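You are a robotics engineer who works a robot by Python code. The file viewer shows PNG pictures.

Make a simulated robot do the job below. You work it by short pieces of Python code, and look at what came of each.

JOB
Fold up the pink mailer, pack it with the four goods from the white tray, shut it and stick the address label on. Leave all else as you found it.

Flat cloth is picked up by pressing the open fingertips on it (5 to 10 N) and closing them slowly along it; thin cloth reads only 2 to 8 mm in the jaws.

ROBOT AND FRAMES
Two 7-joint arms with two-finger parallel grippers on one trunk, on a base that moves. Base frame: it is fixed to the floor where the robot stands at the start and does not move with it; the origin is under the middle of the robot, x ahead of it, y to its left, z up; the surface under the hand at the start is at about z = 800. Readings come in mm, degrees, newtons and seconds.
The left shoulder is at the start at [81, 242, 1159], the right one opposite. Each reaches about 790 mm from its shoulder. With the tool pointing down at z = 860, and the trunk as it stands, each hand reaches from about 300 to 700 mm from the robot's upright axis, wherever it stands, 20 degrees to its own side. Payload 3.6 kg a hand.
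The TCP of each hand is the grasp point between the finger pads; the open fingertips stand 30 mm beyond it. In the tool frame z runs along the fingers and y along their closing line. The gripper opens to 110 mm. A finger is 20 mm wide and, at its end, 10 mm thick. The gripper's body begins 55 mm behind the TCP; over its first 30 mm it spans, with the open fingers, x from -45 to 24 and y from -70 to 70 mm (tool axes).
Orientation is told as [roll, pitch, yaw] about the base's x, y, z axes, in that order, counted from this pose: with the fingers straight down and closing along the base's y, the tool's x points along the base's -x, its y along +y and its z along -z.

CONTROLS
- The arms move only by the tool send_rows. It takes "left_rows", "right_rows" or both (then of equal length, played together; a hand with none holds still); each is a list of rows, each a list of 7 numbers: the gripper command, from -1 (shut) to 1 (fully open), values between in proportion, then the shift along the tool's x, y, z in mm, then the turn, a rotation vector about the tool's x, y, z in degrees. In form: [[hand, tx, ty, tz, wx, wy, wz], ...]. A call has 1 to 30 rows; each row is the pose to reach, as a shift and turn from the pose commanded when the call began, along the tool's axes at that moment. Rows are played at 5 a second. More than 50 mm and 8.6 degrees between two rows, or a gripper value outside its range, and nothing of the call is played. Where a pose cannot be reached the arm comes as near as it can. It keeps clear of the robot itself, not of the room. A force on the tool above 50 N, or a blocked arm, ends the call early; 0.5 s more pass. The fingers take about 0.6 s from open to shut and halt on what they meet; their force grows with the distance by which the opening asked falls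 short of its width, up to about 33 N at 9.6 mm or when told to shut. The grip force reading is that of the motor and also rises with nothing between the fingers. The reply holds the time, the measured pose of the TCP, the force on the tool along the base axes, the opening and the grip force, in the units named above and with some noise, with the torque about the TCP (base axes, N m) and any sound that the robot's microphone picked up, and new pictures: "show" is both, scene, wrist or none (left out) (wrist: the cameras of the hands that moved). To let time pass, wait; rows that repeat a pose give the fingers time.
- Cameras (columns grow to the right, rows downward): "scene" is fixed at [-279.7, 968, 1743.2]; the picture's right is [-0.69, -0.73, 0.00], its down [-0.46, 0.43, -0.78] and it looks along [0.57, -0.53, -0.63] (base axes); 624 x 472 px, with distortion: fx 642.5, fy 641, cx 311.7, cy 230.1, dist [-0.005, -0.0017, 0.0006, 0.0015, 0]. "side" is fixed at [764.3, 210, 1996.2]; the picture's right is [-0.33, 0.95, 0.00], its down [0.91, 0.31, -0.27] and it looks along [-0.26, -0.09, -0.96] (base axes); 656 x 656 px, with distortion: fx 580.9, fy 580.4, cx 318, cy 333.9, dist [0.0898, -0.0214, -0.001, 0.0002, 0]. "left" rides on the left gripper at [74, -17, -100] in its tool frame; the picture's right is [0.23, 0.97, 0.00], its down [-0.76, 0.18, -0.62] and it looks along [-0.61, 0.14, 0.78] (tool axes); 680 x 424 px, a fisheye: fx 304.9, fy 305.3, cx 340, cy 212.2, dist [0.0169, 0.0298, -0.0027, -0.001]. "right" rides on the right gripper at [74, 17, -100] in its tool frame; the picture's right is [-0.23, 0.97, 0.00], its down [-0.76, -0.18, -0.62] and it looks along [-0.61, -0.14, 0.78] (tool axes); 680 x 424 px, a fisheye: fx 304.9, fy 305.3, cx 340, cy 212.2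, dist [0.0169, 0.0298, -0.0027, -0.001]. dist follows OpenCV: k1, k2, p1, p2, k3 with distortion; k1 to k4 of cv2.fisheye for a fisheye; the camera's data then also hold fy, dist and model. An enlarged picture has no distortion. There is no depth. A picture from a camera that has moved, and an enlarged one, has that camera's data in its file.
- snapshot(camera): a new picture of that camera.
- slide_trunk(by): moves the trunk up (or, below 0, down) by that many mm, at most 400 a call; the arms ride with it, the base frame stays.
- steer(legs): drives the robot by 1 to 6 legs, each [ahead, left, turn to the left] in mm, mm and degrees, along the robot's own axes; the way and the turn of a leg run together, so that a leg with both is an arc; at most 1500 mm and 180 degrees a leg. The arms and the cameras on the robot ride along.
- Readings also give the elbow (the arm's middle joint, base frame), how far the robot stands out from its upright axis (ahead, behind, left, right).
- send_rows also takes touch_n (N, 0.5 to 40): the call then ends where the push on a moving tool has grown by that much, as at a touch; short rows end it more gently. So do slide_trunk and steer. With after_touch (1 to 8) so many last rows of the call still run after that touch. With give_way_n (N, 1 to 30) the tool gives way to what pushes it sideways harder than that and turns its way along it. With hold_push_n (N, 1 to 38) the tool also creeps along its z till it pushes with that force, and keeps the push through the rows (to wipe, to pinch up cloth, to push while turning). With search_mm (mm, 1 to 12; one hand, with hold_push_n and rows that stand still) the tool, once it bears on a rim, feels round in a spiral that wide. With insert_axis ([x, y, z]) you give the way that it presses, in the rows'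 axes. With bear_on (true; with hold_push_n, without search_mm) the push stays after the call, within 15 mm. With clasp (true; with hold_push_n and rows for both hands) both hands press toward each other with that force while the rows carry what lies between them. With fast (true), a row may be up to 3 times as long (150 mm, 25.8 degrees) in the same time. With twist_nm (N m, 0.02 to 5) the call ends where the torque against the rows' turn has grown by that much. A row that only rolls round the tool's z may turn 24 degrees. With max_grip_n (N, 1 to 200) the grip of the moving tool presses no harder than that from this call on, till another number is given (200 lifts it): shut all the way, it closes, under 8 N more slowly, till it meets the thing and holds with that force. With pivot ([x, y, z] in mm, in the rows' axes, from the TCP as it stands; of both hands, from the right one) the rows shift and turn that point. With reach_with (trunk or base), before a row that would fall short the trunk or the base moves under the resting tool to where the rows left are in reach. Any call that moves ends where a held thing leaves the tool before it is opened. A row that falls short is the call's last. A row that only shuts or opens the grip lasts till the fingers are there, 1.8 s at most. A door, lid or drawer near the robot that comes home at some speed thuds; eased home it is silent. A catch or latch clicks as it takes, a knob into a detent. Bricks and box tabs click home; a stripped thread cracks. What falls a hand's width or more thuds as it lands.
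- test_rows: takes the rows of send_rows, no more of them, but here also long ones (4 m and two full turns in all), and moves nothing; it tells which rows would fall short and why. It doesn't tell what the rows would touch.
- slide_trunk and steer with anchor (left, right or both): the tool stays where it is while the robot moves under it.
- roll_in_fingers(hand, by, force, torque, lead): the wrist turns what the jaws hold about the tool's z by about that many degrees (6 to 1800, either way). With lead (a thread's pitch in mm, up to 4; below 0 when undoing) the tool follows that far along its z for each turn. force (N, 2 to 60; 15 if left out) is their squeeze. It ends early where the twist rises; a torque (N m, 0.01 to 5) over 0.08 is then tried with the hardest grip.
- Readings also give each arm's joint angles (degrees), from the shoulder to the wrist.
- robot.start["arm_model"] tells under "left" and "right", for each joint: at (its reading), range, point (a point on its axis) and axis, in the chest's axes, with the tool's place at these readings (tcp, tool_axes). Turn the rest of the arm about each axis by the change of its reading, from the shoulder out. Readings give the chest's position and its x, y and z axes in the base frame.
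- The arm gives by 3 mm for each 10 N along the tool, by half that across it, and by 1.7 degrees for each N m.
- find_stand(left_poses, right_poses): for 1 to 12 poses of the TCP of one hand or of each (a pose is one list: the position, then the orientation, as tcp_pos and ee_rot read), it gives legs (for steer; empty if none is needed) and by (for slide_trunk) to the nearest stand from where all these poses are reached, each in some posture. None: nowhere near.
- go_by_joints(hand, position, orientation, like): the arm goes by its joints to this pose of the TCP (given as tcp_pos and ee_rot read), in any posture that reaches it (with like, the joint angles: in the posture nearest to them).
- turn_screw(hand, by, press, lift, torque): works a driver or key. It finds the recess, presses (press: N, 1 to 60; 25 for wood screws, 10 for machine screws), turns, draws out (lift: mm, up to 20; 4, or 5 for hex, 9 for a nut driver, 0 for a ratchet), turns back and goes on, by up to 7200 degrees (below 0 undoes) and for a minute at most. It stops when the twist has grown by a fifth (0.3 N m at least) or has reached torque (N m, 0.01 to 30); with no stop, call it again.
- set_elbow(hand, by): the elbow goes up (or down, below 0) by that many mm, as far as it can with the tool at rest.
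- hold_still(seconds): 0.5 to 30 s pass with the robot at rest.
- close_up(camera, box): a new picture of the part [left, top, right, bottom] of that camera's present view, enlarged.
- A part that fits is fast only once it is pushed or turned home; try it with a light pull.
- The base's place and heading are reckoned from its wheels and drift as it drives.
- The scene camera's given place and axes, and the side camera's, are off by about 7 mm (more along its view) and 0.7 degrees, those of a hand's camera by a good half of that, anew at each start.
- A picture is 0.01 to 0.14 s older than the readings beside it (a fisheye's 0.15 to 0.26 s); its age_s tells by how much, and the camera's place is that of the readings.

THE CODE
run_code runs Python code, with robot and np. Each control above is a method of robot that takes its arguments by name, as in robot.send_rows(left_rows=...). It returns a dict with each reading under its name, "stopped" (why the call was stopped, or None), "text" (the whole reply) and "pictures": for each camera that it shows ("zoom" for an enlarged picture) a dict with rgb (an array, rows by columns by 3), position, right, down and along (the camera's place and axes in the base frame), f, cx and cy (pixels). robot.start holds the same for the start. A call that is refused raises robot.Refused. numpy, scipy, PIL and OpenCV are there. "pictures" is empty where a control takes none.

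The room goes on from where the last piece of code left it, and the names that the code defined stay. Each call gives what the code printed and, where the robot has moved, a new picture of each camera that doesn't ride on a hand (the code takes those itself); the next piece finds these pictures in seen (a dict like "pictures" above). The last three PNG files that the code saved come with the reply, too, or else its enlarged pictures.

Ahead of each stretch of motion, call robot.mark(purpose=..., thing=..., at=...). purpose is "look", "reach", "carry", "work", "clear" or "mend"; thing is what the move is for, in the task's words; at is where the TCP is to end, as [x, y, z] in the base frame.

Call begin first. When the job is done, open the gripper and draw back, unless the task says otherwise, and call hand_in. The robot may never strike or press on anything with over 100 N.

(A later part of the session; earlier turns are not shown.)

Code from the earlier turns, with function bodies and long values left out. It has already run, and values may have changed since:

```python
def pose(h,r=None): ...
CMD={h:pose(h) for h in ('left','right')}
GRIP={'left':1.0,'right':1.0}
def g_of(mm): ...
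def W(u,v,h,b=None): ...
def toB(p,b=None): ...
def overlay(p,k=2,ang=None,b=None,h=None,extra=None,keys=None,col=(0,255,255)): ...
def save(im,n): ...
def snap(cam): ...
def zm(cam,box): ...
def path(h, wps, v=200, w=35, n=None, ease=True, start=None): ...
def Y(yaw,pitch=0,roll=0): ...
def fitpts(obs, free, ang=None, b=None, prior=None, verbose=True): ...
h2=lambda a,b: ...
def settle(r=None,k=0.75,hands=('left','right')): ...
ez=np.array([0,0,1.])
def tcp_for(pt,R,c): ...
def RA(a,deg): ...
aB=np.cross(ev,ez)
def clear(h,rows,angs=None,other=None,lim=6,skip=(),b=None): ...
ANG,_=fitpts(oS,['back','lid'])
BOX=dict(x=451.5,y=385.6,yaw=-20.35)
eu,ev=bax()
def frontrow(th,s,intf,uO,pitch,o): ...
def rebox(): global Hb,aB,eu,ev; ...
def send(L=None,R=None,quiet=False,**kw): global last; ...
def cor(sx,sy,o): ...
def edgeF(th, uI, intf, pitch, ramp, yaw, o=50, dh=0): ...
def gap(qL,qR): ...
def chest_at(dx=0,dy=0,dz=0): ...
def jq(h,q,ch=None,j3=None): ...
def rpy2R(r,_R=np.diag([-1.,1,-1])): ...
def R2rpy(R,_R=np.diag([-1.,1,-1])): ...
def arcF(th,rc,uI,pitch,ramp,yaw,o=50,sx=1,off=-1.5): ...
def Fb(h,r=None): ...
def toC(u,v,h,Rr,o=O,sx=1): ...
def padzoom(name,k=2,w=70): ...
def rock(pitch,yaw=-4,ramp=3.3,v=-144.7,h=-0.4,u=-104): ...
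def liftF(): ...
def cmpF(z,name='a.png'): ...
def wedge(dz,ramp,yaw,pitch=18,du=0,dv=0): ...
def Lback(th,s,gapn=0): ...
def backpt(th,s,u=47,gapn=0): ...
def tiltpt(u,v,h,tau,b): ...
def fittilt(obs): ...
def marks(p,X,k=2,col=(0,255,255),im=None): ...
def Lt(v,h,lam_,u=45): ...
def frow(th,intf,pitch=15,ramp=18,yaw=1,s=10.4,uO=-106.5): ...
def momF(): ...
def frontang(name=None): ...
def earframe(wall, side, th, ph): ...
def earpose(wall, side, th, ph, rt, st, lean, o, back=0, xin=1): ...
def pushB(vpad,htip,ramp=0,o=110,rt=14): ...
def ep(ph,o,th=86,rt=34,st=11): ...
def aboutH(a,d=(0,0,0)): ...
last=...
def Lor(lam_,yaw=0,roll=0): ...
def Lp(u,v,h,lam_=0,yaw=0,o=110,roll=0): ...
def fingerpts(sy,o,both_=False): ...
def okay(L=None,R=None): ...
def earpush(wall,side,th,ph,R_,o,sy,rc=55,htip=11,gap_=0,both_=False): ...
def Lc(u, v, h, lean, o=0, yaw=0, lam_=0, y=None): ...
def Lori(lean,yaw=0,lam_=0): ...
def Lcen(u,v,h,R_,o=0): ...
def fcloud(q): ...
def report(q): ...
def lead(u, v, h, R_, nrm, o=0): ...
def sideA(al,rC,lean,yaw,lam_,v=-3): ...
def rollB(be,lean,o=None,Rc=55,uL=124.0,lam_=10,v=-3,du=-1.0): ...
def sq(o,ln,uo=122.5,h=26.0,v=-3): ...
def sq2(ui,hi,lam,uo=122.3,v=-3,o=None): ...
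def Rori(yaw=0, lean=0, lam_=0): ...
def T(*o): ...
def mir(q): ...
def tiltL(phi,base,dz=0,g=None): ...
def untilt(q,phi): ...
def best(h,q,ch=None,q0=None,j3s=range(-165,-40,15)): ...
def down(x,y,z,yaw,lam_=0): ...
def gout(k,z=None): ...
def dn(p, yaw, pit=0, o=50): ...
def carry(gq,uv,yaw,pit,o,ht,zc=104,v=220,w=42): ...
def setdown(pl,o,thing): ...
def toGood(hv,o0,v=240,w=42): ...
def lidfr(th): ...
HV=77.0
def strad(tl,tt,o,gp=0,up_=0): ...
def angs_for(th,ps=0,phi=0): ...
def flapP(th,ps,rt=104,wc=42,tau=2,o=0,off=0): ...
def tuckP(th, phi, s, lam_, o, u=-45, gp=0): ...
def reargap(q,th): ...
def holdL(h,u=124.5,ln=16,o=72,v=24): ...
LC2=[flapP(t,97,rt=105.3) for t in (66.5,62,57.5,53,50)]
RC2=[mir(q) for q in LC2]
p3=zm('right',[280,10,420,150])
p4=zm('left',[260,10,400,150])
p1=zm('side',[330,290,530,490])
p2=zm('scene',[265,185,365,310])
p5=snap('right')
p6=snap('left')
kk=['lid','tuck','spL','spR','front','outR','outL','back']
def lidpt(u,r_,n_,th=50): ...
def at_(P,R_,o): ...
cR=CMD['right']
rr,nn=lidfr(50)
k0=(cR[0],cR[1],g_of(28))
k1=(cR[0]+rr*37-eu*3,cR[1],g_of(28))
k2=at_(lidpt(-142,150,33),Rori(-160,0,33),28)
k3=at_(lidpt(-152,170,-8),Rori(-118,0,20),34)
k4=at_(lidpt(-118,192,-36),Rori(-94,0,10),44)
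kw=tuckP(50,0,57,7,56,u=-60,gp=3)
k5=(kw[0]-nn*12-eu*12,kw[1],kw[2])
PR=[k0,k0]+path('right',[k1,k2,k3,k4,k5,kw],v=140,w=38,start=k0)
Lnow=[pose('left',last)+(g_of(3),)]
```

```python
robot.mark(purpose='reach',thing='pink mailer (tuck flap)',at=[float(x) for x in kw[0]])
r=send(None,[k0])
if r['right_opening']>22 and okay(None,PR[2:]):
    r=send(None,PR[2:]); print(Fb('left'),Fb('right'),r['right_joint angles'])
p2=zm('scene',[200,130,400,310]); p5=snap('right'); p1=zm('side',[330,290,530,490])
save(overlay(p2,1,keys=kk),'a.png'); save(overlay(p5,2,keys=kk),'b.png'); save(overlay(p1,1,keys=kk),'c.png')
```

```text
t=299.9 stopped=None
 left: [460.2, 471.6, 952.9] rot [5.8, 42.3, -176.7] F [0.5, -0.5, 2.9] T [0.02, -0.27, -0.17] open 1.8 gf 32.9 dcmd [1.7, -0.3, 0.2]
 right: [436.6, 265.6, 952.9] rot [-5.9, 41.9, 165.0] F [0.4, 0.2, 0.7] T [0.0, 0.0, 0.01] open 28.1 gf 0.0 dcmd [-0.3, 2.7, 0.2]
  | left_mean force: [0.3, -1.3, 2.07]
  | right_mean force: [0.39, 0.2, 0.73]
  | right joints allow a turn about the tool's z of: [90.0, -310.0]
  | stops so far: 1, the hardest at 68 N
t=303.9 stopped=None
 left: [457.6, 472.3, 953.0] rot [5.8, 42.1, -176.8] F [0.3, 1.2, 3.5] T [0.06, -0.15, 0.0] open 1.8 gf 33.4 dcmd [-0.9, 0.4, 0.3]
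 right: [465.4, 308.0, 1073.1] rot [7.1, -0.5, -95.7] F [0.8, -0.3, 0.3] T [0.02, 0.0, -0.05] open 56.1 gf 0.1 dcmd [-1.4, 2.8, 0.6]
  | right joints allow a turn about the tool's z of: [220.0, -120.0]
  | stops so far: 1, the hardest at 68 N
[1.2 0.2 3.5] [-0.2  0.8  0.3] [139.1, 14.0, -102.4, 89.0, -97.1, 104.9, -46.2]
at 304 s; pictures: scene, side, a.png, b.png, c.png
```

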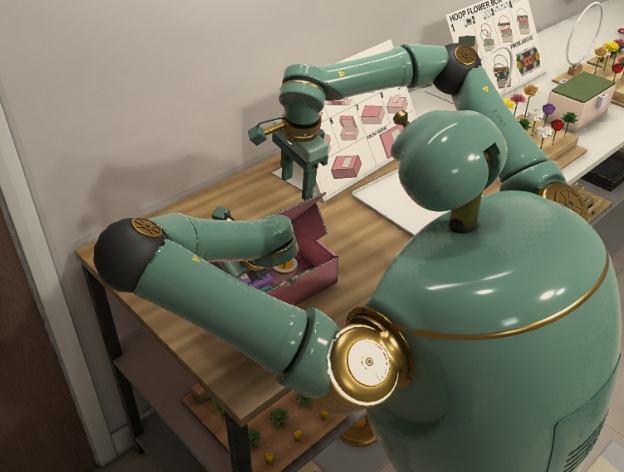

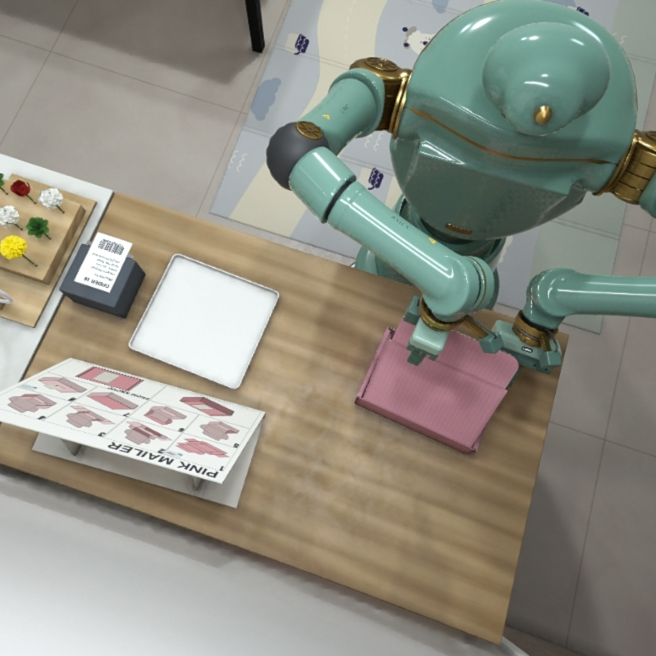

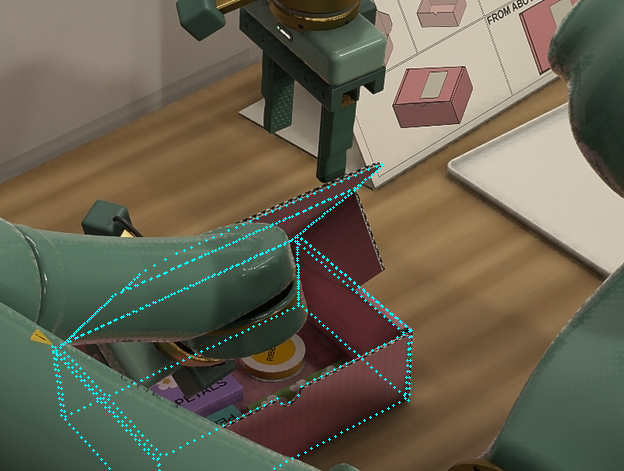

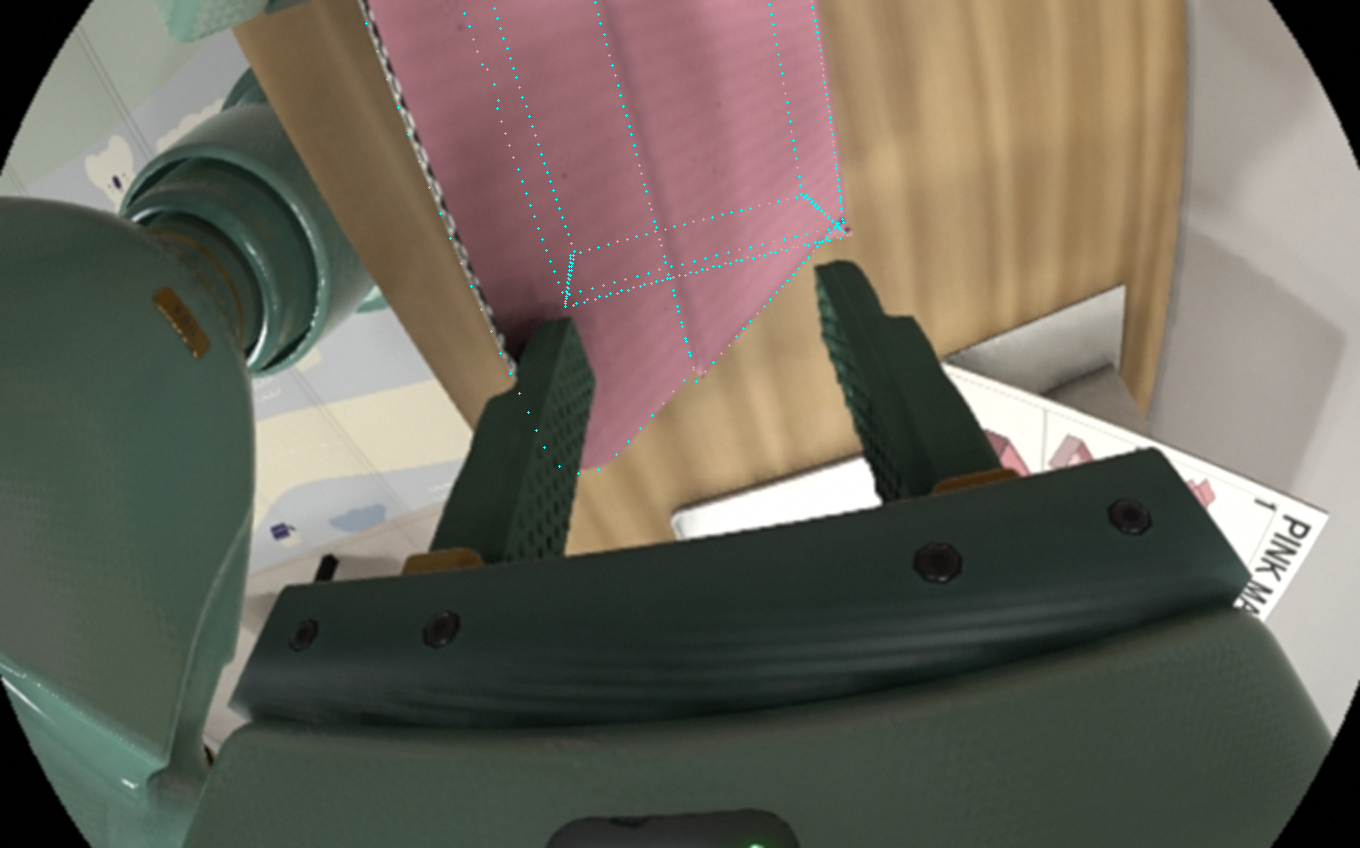

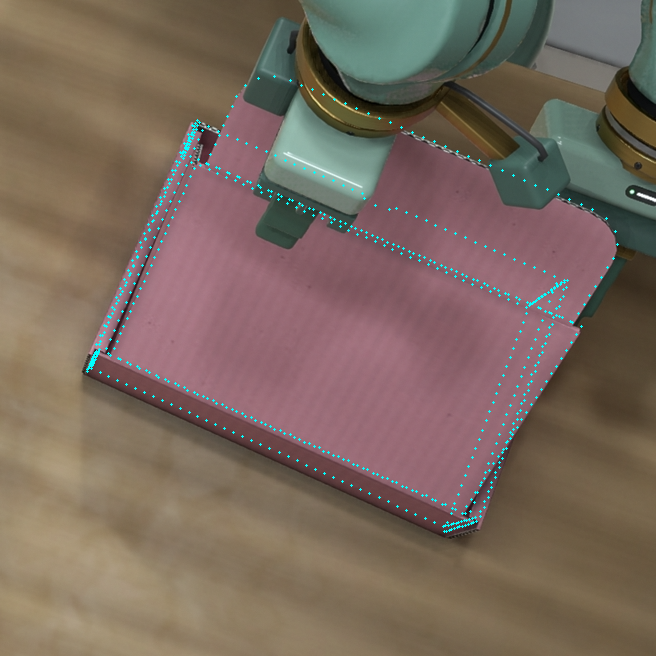

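```python
cL=CMD['left']
def Lgen(yaw,lam_,out): return RA(ev,-out)@RA(aB,lam_)@Y(BOX['yaw']+yaw)
j0=(cL[0]+ez*0.5,cL[1],g_of(28)); j1=(cL[0]+rr*37+eu*3,cL[1],g_of(28))
j2=at_(lidpt(146,147,41),Lgen(200,32,3),28)
j3=at_(W(166,-15,138),Lgen(243,10,12),46)
j4=holdL(100,u=138,v=18,o=70); j5=holdL(84,u=125,o=72)
PL=[j0]+path('left',[j1,j2,j3,j4,j5],v=130,w=38,start=j0)
ANG.update(flL=90)
clear('left',PL,other=[pose('right',last)+(GRIP['right'],)],lim=7); print(len(PL))
if okay(PL+[holdL(72)]):
    robot.mark(purpose='reach',thing='pink mailer (left wall, to hold the box)',at=[float(x) for x in j5[0]])
    r=send([j0]); print(Fb('left'),Fb('right'))
p5=snap('right'); p6=snap('left'); p1=zm('side',[330,290,530,490])
save(overlay(p6,2,keys=kk),'a.png'); save(overlay(p5,2,keys=kk),'b.png'); save(overlay(p1,1,keys=kk),'c.png')
```

```text
0 flL:tip-=6
1 flL:tip-=6
17 lid:tip+=4 flL:tip-=4 outL:tip+=6 spL:tip+=6
18
t=304.6 stopped=None
 left: [457.3, 472.9, 951.2] rot [5.8, 42.1, -176.8] F [-0.3, -0.6, 0.3] T [0.04, 0.0, -0.02] open 27.7 gf 0.0 dcmd [-1.2, 1.0, -2.0]
 right: [466.9, 306.8, 1073.7] rot [7.1, -0.4, -95.7] F [0.6, -0.4, 0.2] T [0.03, 0.01, -0.03] open 55.8 gf 0.0 dcmd [0.1, 1.6, 1.2]
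  | left joints allow a turn about the tool's z of: [280.0, -110.0]
  | stops so far: 1, the hardest at 68 N
[-0.6 -0.2  0.3] [-0.3  0.6  0.2]
at 305 s; pictures: scene, side, a.png, b.png, c.png
```

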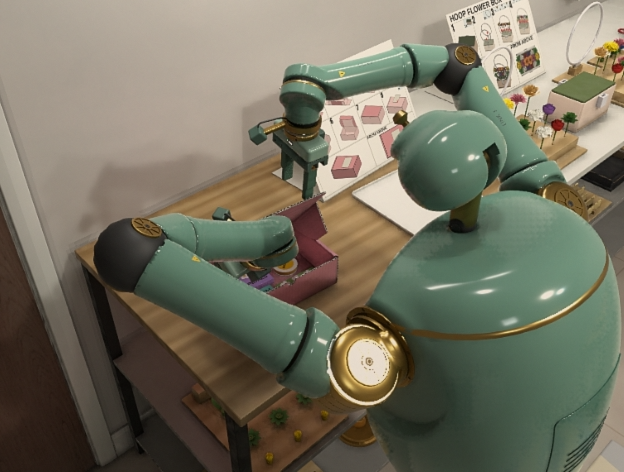

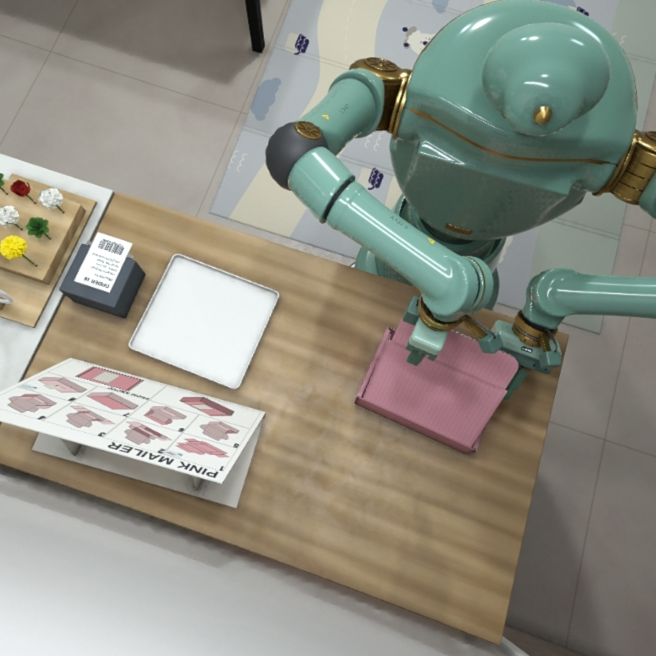

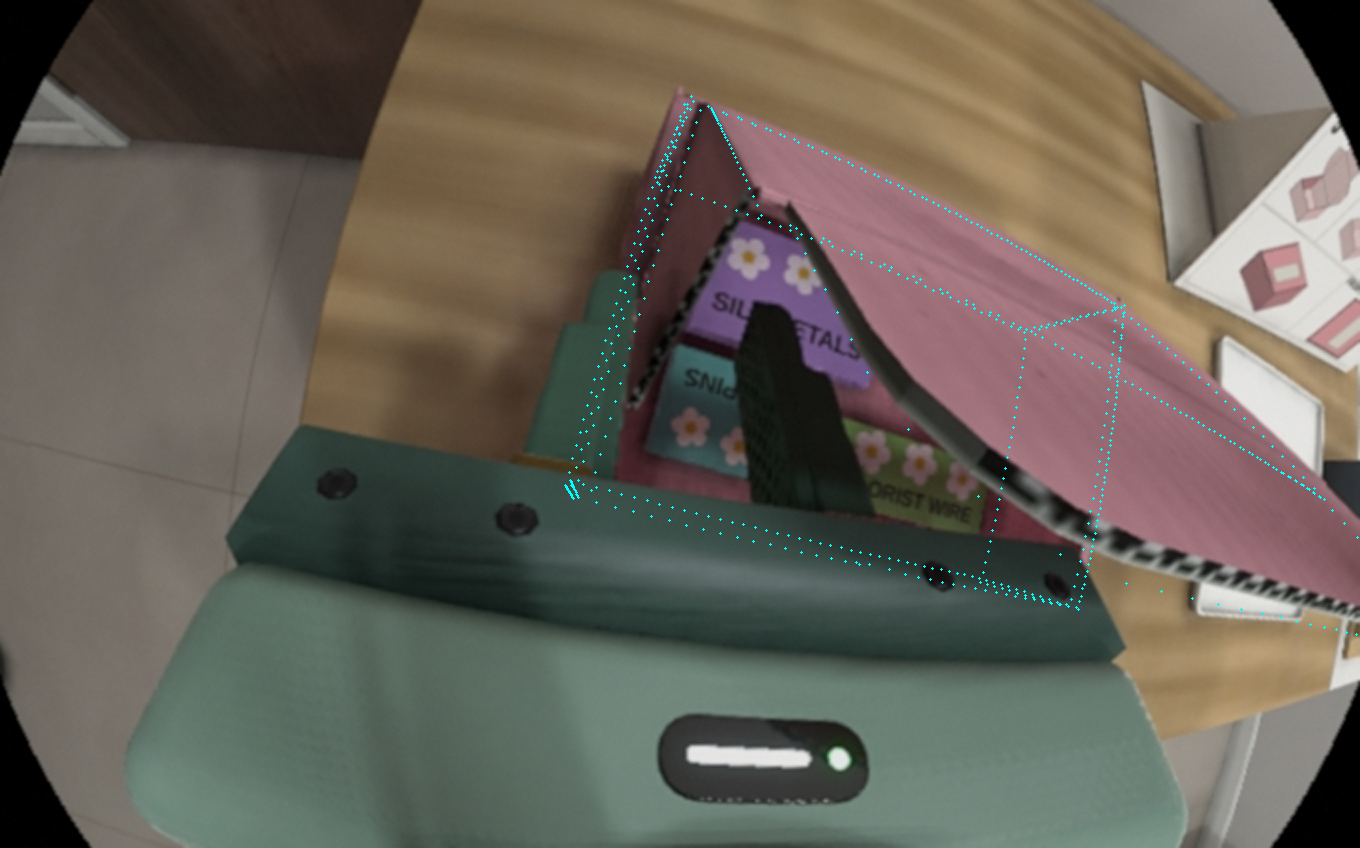

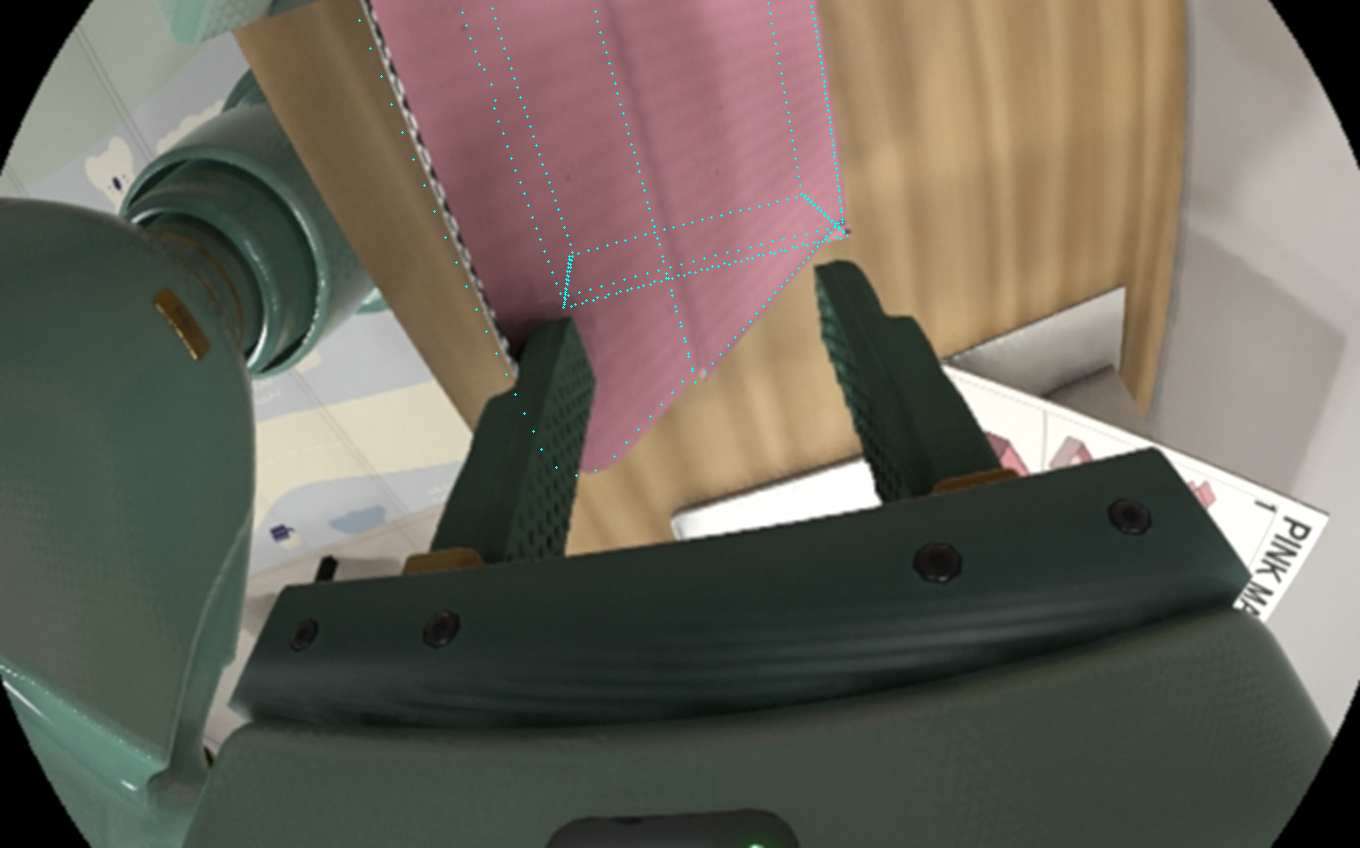

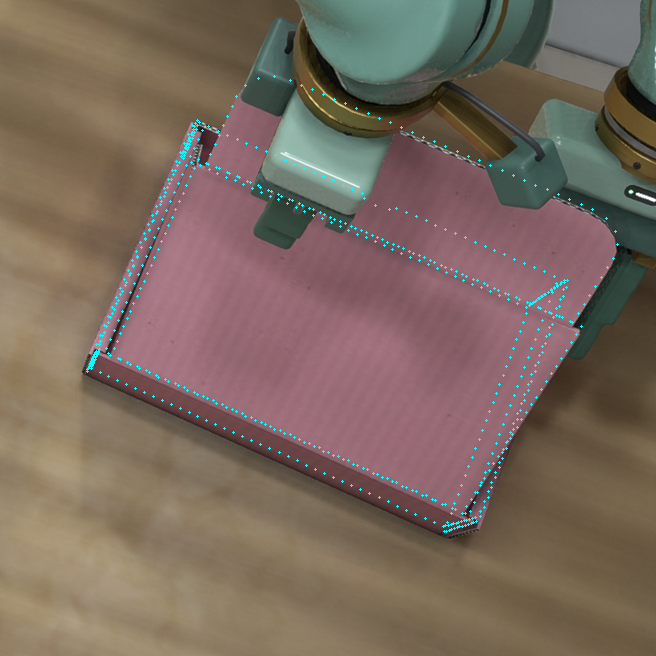

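```python
j5=holdL(85,u=126.3,o=72)
PL=path('left',[j1,j2,j3,j4,j5],v=130,w=38)
if okay(PL):
    r=send(PL); print(Fb('left'),Fb('right'),r['left_joint angles'])
p6=snap('left'); p1=zm('side',[440,350,540,470]); p2=zm('scene',[150,130,400,340])
save(overlay(p6,2,keys=kk),'a.png'); save(p2['rgb'],'b.png'); save(overlay(p1,1,keys=kk),'c.png')
q=pose('left',last); print(toB(q[0]+q[1]@[0,41,30]).round(1),toB(q[0]+q[1]@[0,-41,30]).round(1))
```

```text
t=309.1 stopped=None
 left: [527.6, 495.4, 912.3] rot [0.1, -15.8, -96.3] F [-0.4, 0.5, -0.3] T [-0.06, -0.02, 0.03] open 71.7 gf 0.0 dcmd [-1.6, 1.0, -1.5]
 right: [466.9, 306.8, 1073.7] rot [7.0, -0.4, -95.7] F [0.6, 1.4, 0.6] T [0.02, 0.0, -0.03] open 55.8 gf 0.0 dcmd [0.1, 1.6, 1.2]
  | left joints allow a turn about the tool's z of: [270.0, -70.0]
  | stops so far: 1, the hardest at 68 N
[ 0.5 -0.4 -0.3] [1.5 0.5 0.6] [121.6, 35.3, -114.2, 88.0, -85.0, 78.1, 105.4]
[127.   63.3  83.5] [127.5 -18.7  83.4]
at 309 s; pictures: scene, side, a.png, b.png, c.png
```

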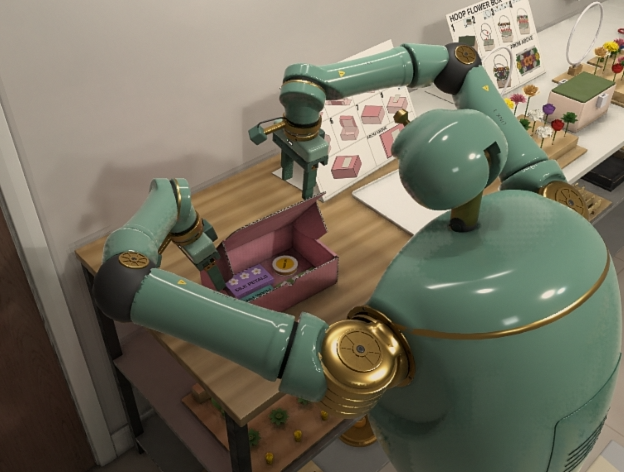

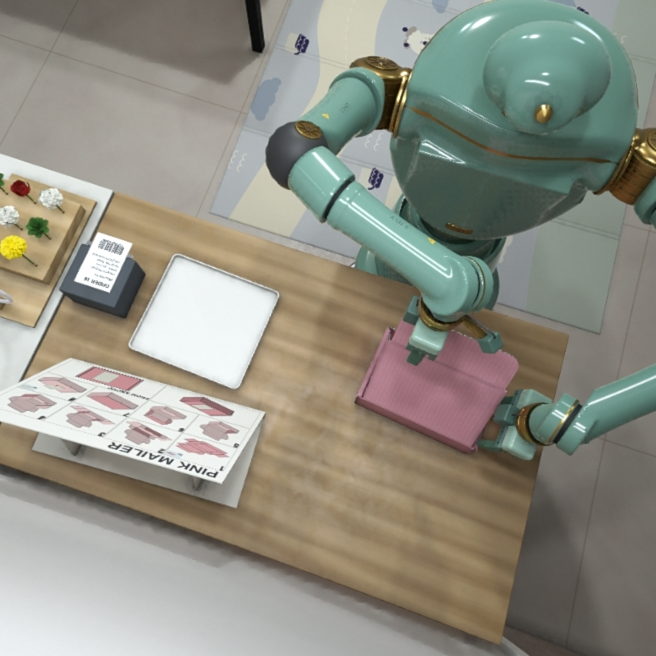

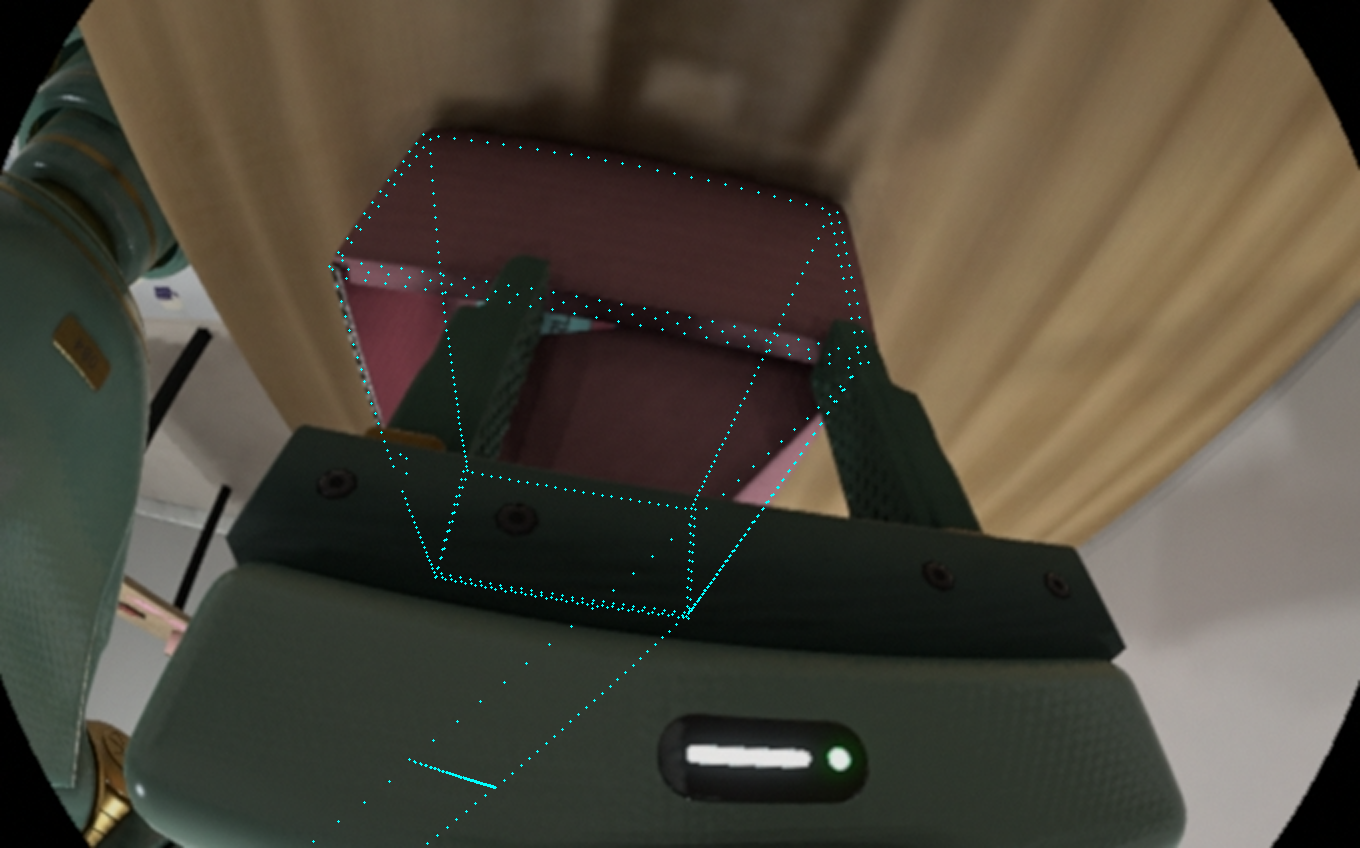

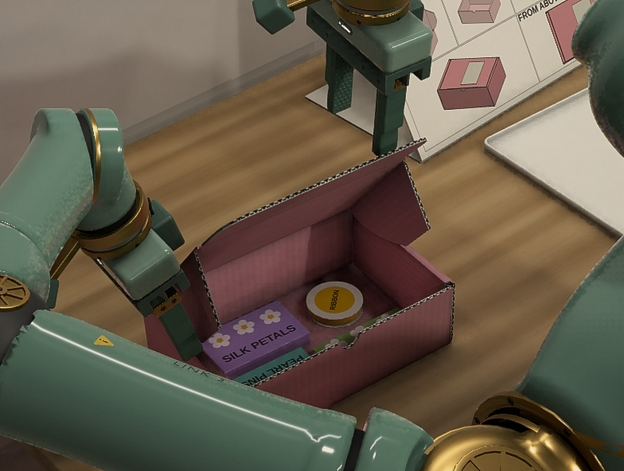

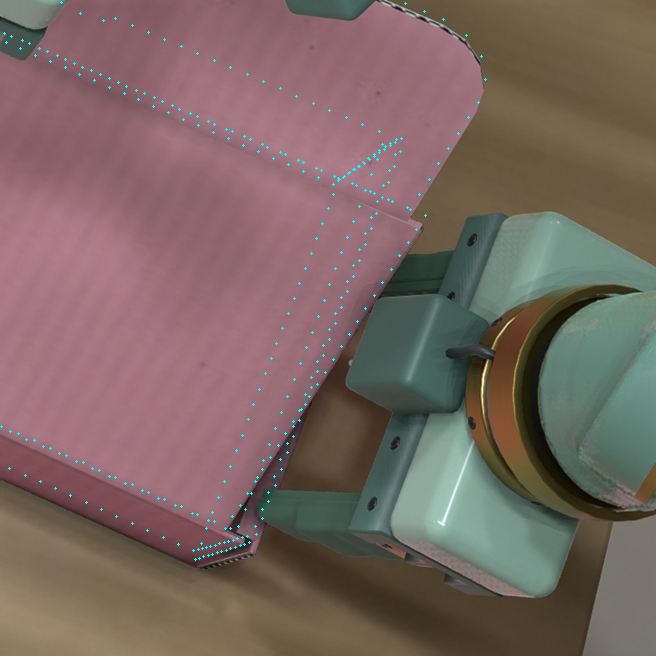

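```python
settle(k=0.8,hands=('left',))
PL=[holdL(h_,u=125.8,v=v_) for h_,v_ in ((80,23.5),(77,23),(74,22),(71.5,21),(70.3,20.5),(70.3,20.5))]
robot.mark(purpose='work',thing='pink mailer (hold the box down)',at=[float(x) for x in PL[1][0]])
r=send(PL); print(Fb('left'),Fb('right'))
q=pose('left',last); print(toB(q[0]+q[1]@[0,41,30]).round(1),toB(q[0]+q[1]@[0,-41,30]).round(1))
BOX['x']+=1.8; rebox()
p5=snap('right'); p1=zm('side',[330,290,530,490]); p2=zm('scene',[200,160,360,320])
save(overlay(p5,2,keys=kk),'a.png'); save(overlay(p2,1,keys=kk),'b.png'); save(overlay(p1,1,keys=kk),'c.png')
```

```text
t=310.4 stopped=None
 left: [528.2, 493.3, 905.2] rot [0.3, -16.3, -95.8] F [5.3, -2.4, 12.5] T [-0.2, 0.09, 0.06] open 71.8 gf 0.2 dcmd [2.5, -1.0, 6.1]
 right: [466.6, 306.7, 1073.7] rot [7.0, -0.3, -95.6] F [0.8, 0.6, 1.2] T [0.04, 0.04, -0.05] open 55.7 gf 0.1 dcmd [-0.2, 1.5, 1.2]
  | left joints allow a turn about the tool's z of: [270.0, -70.0]
  | stops so far: 1, the hardest at 68 N
[-1.8  5.5 12.5] [0.7 0.7 1.2]
[125.1  64.3  76.6] [124.8 -17.7  76.2]
at 310 s; pictures: scene, side, a.png, b.png, c.png
```

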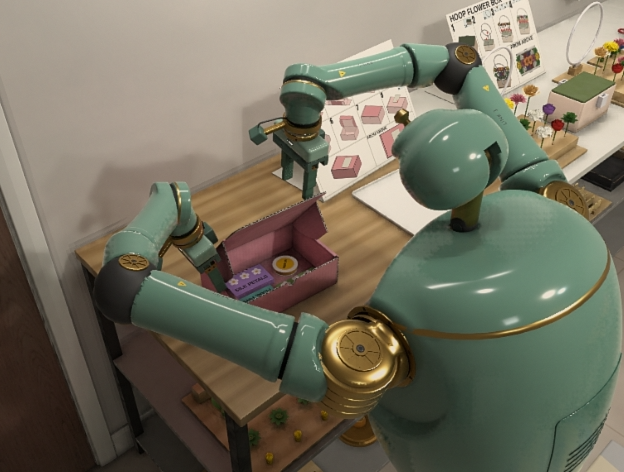

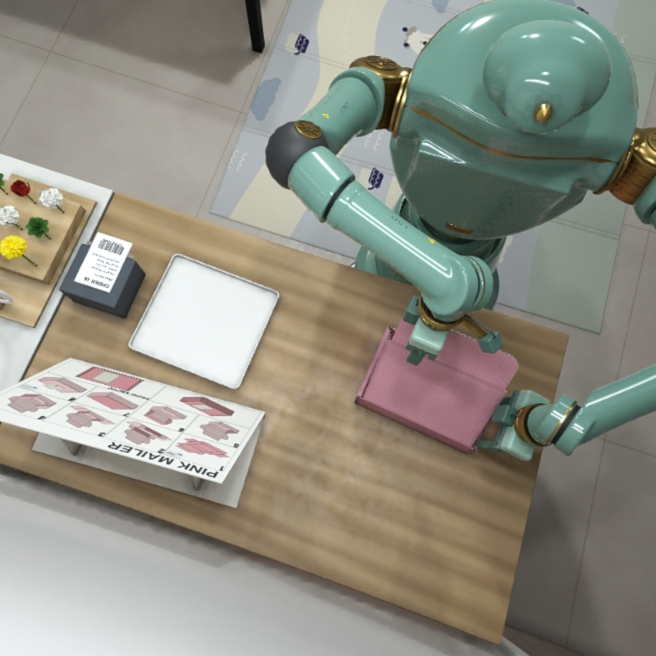

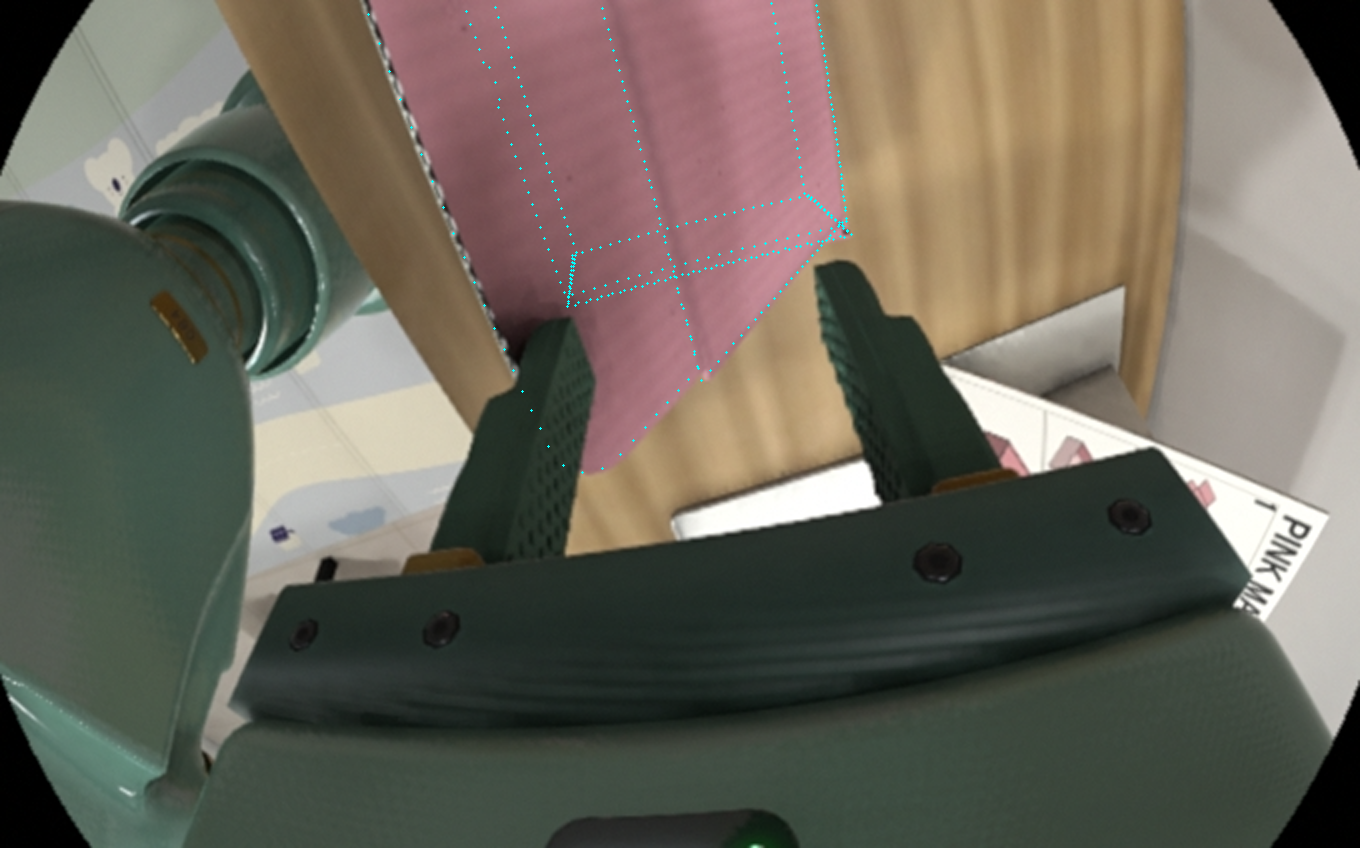

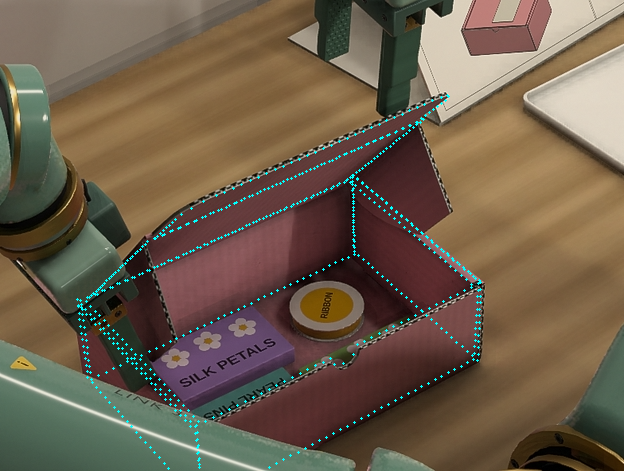

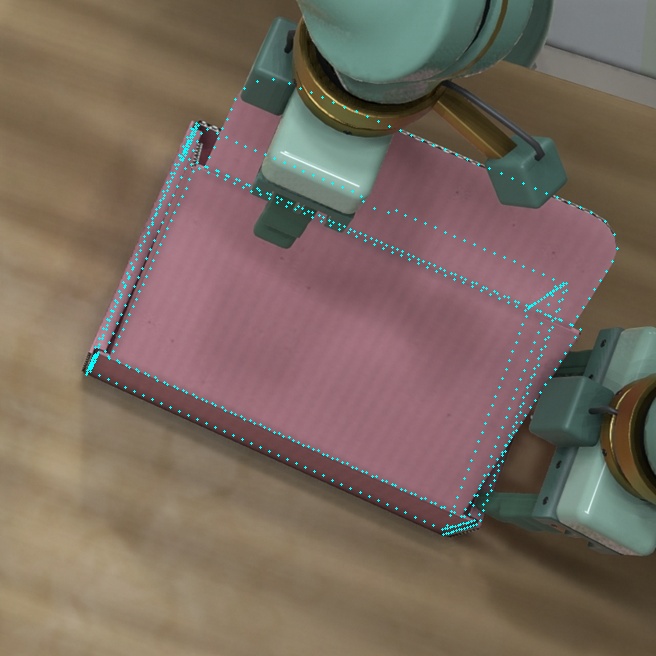

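```python
settle(hands=('right',))
tt=[(6,58,57,-58),(17,58,59,-56),(30,58,61,-53),(43,58,62,-50),(55,58,62,-47),(64,47.8,62,-45),(75,47,62,-45),(86,46,61,-45),(96,45.3,58,-45),(103,44.8,55,-45),(107,44.5,53,-45)]
RT=[tuckP(50.3,ph_,s_,7,o_,u=u_) for ph_,s_,o_,u_ in tt]
print([(tuple(toB(q[0]).round(0)[1:]),reargap(q,50.3)[1]) for q in RT])
cL=CMD['left']; PL=[(cL[0]-ez*d+ev*0.3*d,cL[1],GRIP['left']) for d in (1.5,3)]
clear('right',RT,[angs_for(50.3,89,t[0]) for t in tt],other=[pose('left',last)+(GRIP['left'],)],lim=3,skip=('tuck',))
if okay(None,RT):
    robot.mark(purpose='work',thing='pink mailer (tuck flap)',at=[float(x) for x in RT[-1][0]])
    r=send(PL,RT[:6]); print(Fb('left'),Fb('right'))
ANG.update(angs_for(50.3,89,64))
p5=snap('right'); p1=zm('side',[330,290,530,490]); p2=zm('scene',[200,160,360,320])
save(overlay(p5,2,keys=kk),'a.png'); save(overlay(p2,1,keys=kk),'b.png'); save(overlay(p1,1,keys=kk),'c.png')
```

```text
[((np.float64(-25.0), np.float64(268.0)), np.float64(50.3)), ((np.float64(-31.0), np.float64(260.0)), np.float64(41.0)), ((np.float64(-36.0), np.float64(248.0)), np.float64(30.5)), ((np.float64(-39.0), np.float64(236.0)), np.float64(20.6)), ((np.float64(-40.0), np.float64(224.0)), np.float64(12.4)), ((np.float64(-39.0), np.float64(216.0)), np.float64(8.4)), ((np.float64(-35.0), np.float64(207.0)), np.float64(5.7)), ((np.float64(-31.0), np.float64(200.0)), np.float64(4.0)), ((np.float64(-27.0), np.float64(194.0)), np.float64(2.1)), ((np.float64(-24.0), np.float64(190.0)), np.float64(0.8)), ((np.float64(-22.0), np.float64(189.0)), np.float64(0.1))]
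8 lid:tip+=2
9 lid:tip+=1
10 lid:tip+=-0
t=312.1 stopped=None
 left: [528.2, 493.4, 905.0] rot [0.0, -16.5, -95.8] F [0.5, -0.9, 18.2] T [-0.22, 0.22, 0.02] open 71.8 gf 0.0 dcmd [1.6, -0.8, 8.9]
 right: [447.8, 324.0, 1015.2] rot [7.0, 0.1, -95.6] F [-0.8, -0.6, 2.8] T [0.02, 0.1, -0.03] open 61.9 gf 0.7 dcmd [-2.5, 1.8, -0.6]
  | left joints allow a turn about the tool's z of: [270.0, -70.0]
  | right joints allow a turn about the tool's z of: [240.0, -130.0]
  | stops so far: 1, the hardest at 68 N
[-0.8  0.6 18.2] [-0.7 -0.7  2.8]
at 312 s; pictures: scene, side, a.png, b.png, c.png
```

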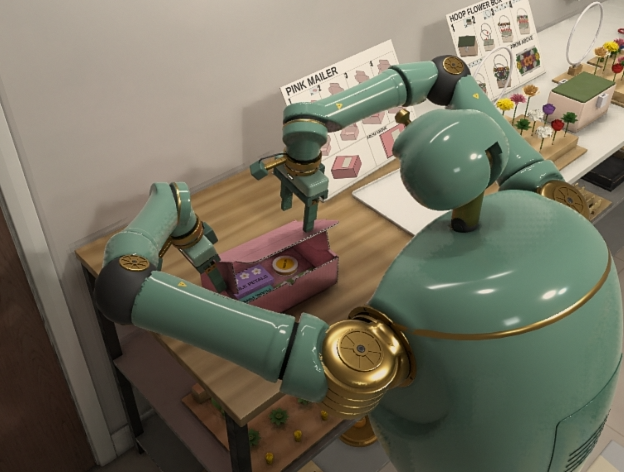

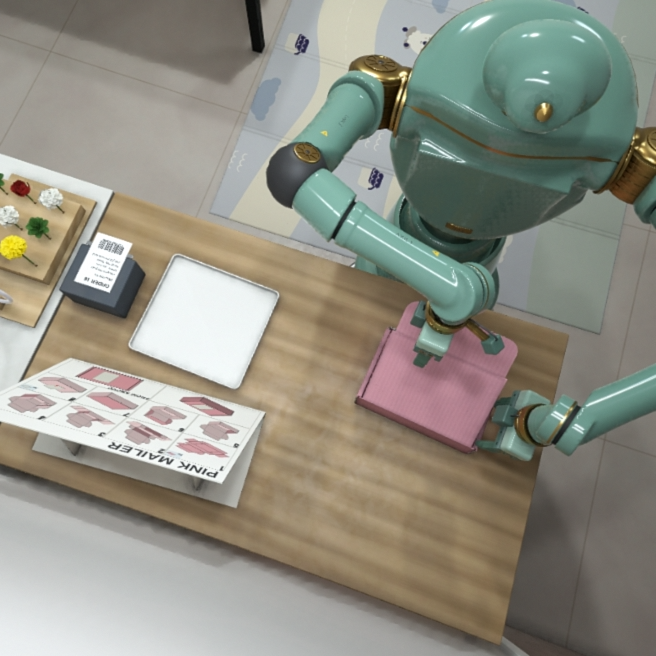

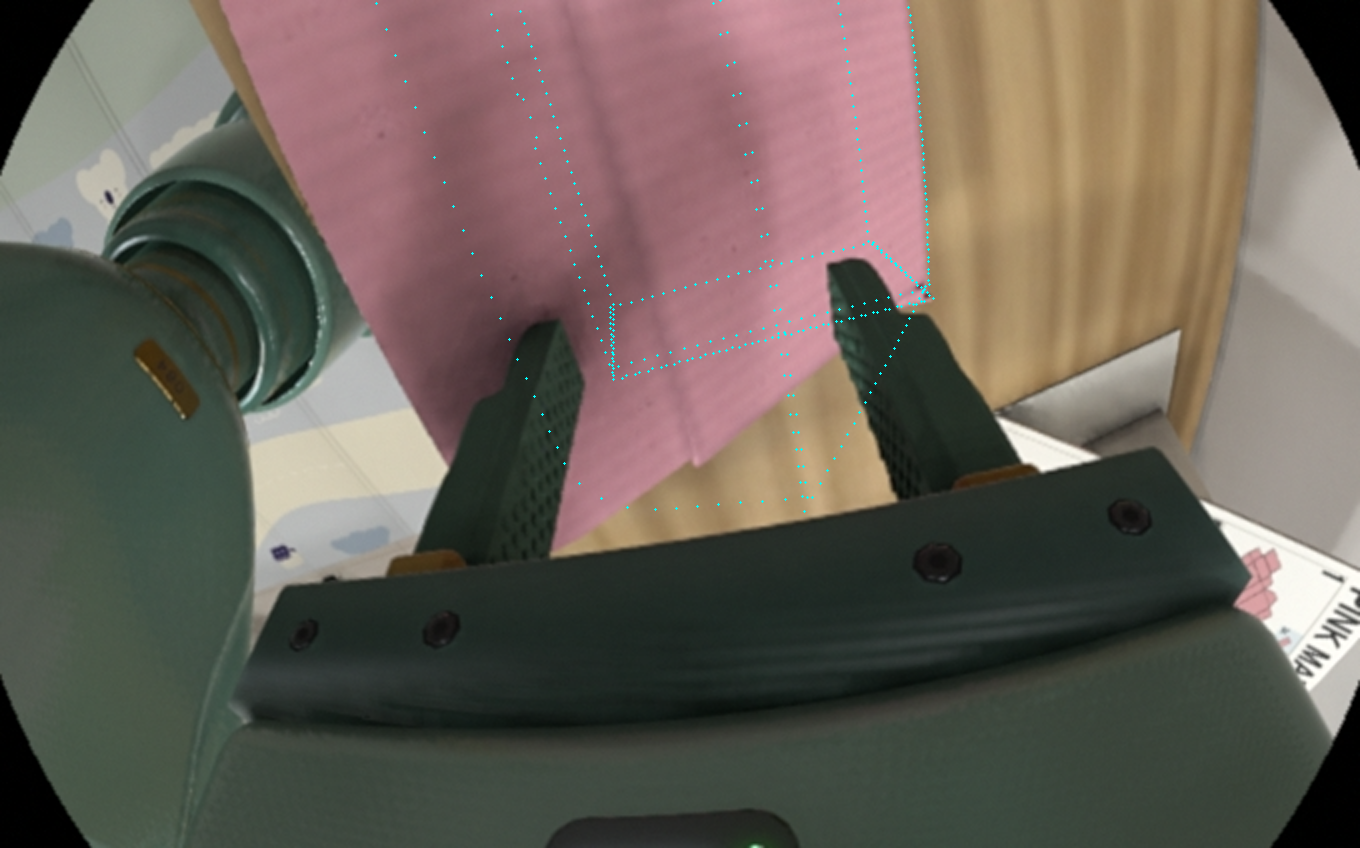

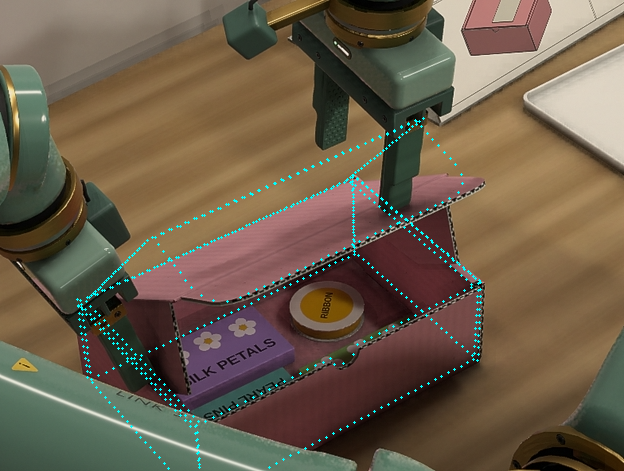

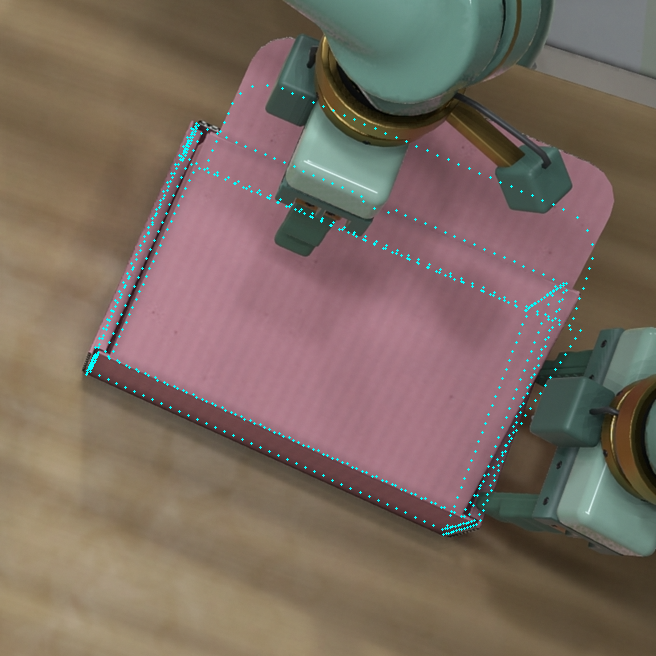

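```python
z1=zm('scene',[225,205,355,303]); z2=zm('side',[380,290,530,440]); save(z1['rgb'],'a.png'); save(z2['rgb'],'b.png')
obs=[(p5,h2(697,464),'lid',(-110,301.5,0)),(p1,(580,292),'lid',(110,301.5,0)),(p2,(190,395),'flL',(175.5,271)),(p2,(232,302),'tuck',(83,369.5)),(p2,(478,187),'tuck',(-83,369.5))]
an,_=fitpts(obs,['lid','tuck']); thn=180-ANG['back']-an['lid']; print('theta',thn,'phi',an['tuck'])
q=pose('right',last); o=last['right_opening']; sg=-np.sign(q[1][:,1]@ev); rr,nn=lidfr(thn)
for y in (o/2,o/2+10):
    X=q[0]+q[1]@[0,sg*y,30]-W(0,HV,76.5); print('front tip r,n',round(X@rr,1),round(X@nn,1))
```

```text
{'lid': 58.0, 'tuck': 0.1} res mm [ 0.6  1.   0.7 17.   5.6]
theta 32.67257550221758 phi 0.13817805532030886
front tip r,n 179.1 -10.1
front tip r,n 186.8 -3.7
at 312 s; pictures: a.png, b.png
```

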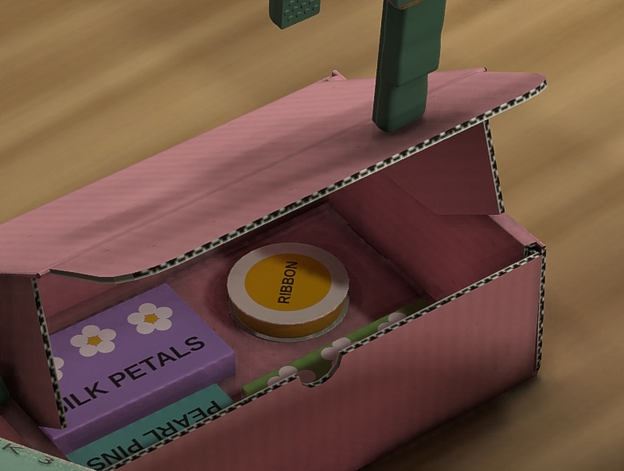

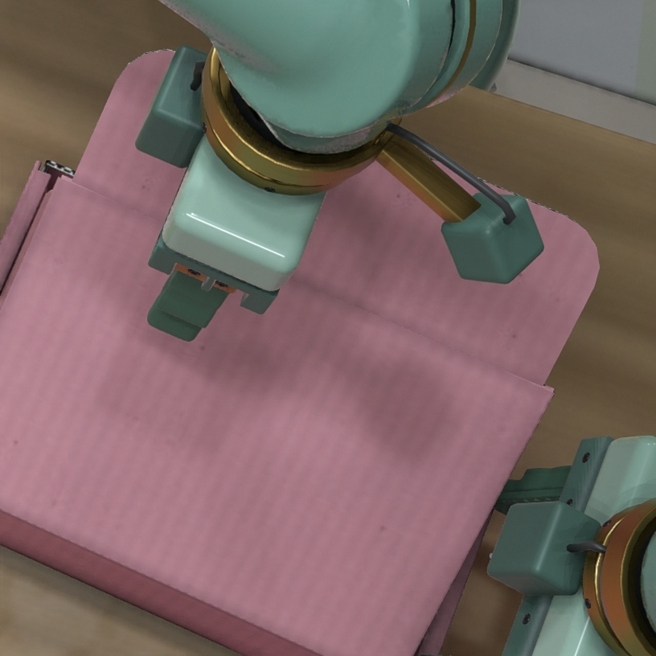

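```python
ANG.update(angs_for(32.7,89,0.5)); rr,nn=lidfr(33)
settle(hands=('right',)); c=CMD['right']
P=[(c[0]-nn*d,c[1],GRIP['right']) for d in (3,6,9,9,9,9)]
robot.mark(purpose='mend',thing='pink mailer (tuck flap)',at=[float(x) for x in P[-1][0]])
r=send(None,P); print(Fb('left'),Fb('right'))
z1=zm('scene',[225,205,355,303]); p5=snap('right'); save(overlay(z1,1,keys=['lid','tuck','flL','flR']),'a.png'); save(overlay(p5,2,keys=['lid','tuck']),'b.png')
```

```text
t=314.1 stopped=None
 left: [528.2, 493.4, 905.0] rot [0.0, -16.5, -95.8] F [0.2, -1.0, 17.4] T [-0.24, 0.23, 0.01] open 71.8 gf 0.0 dcmd [1.6, -0.8, 8.9]
 right: [454.8, 320.8, 1021.4] rot [7.2, 0.0, -95.8] F [0.7, 0.7, 1.5] T [0.04, 0.0, -0.06] open 61.8 gf 0.0 dcmd [-0.3, -0.9, -1.9]
  | left_mean force: [1.08, -1.12, 17.61]
  | right_mean force: [0.52, 0.25, 0.55]
  | right joints allow a turn about the tool's z of: [240.0, -130.0]
  | stops so far: 1, the hardest at 68 N
[-1.   0.3 17.4] [0.8 0.6 1.5]
at 314 s; pictures: scene, side, a.png, b.png
```

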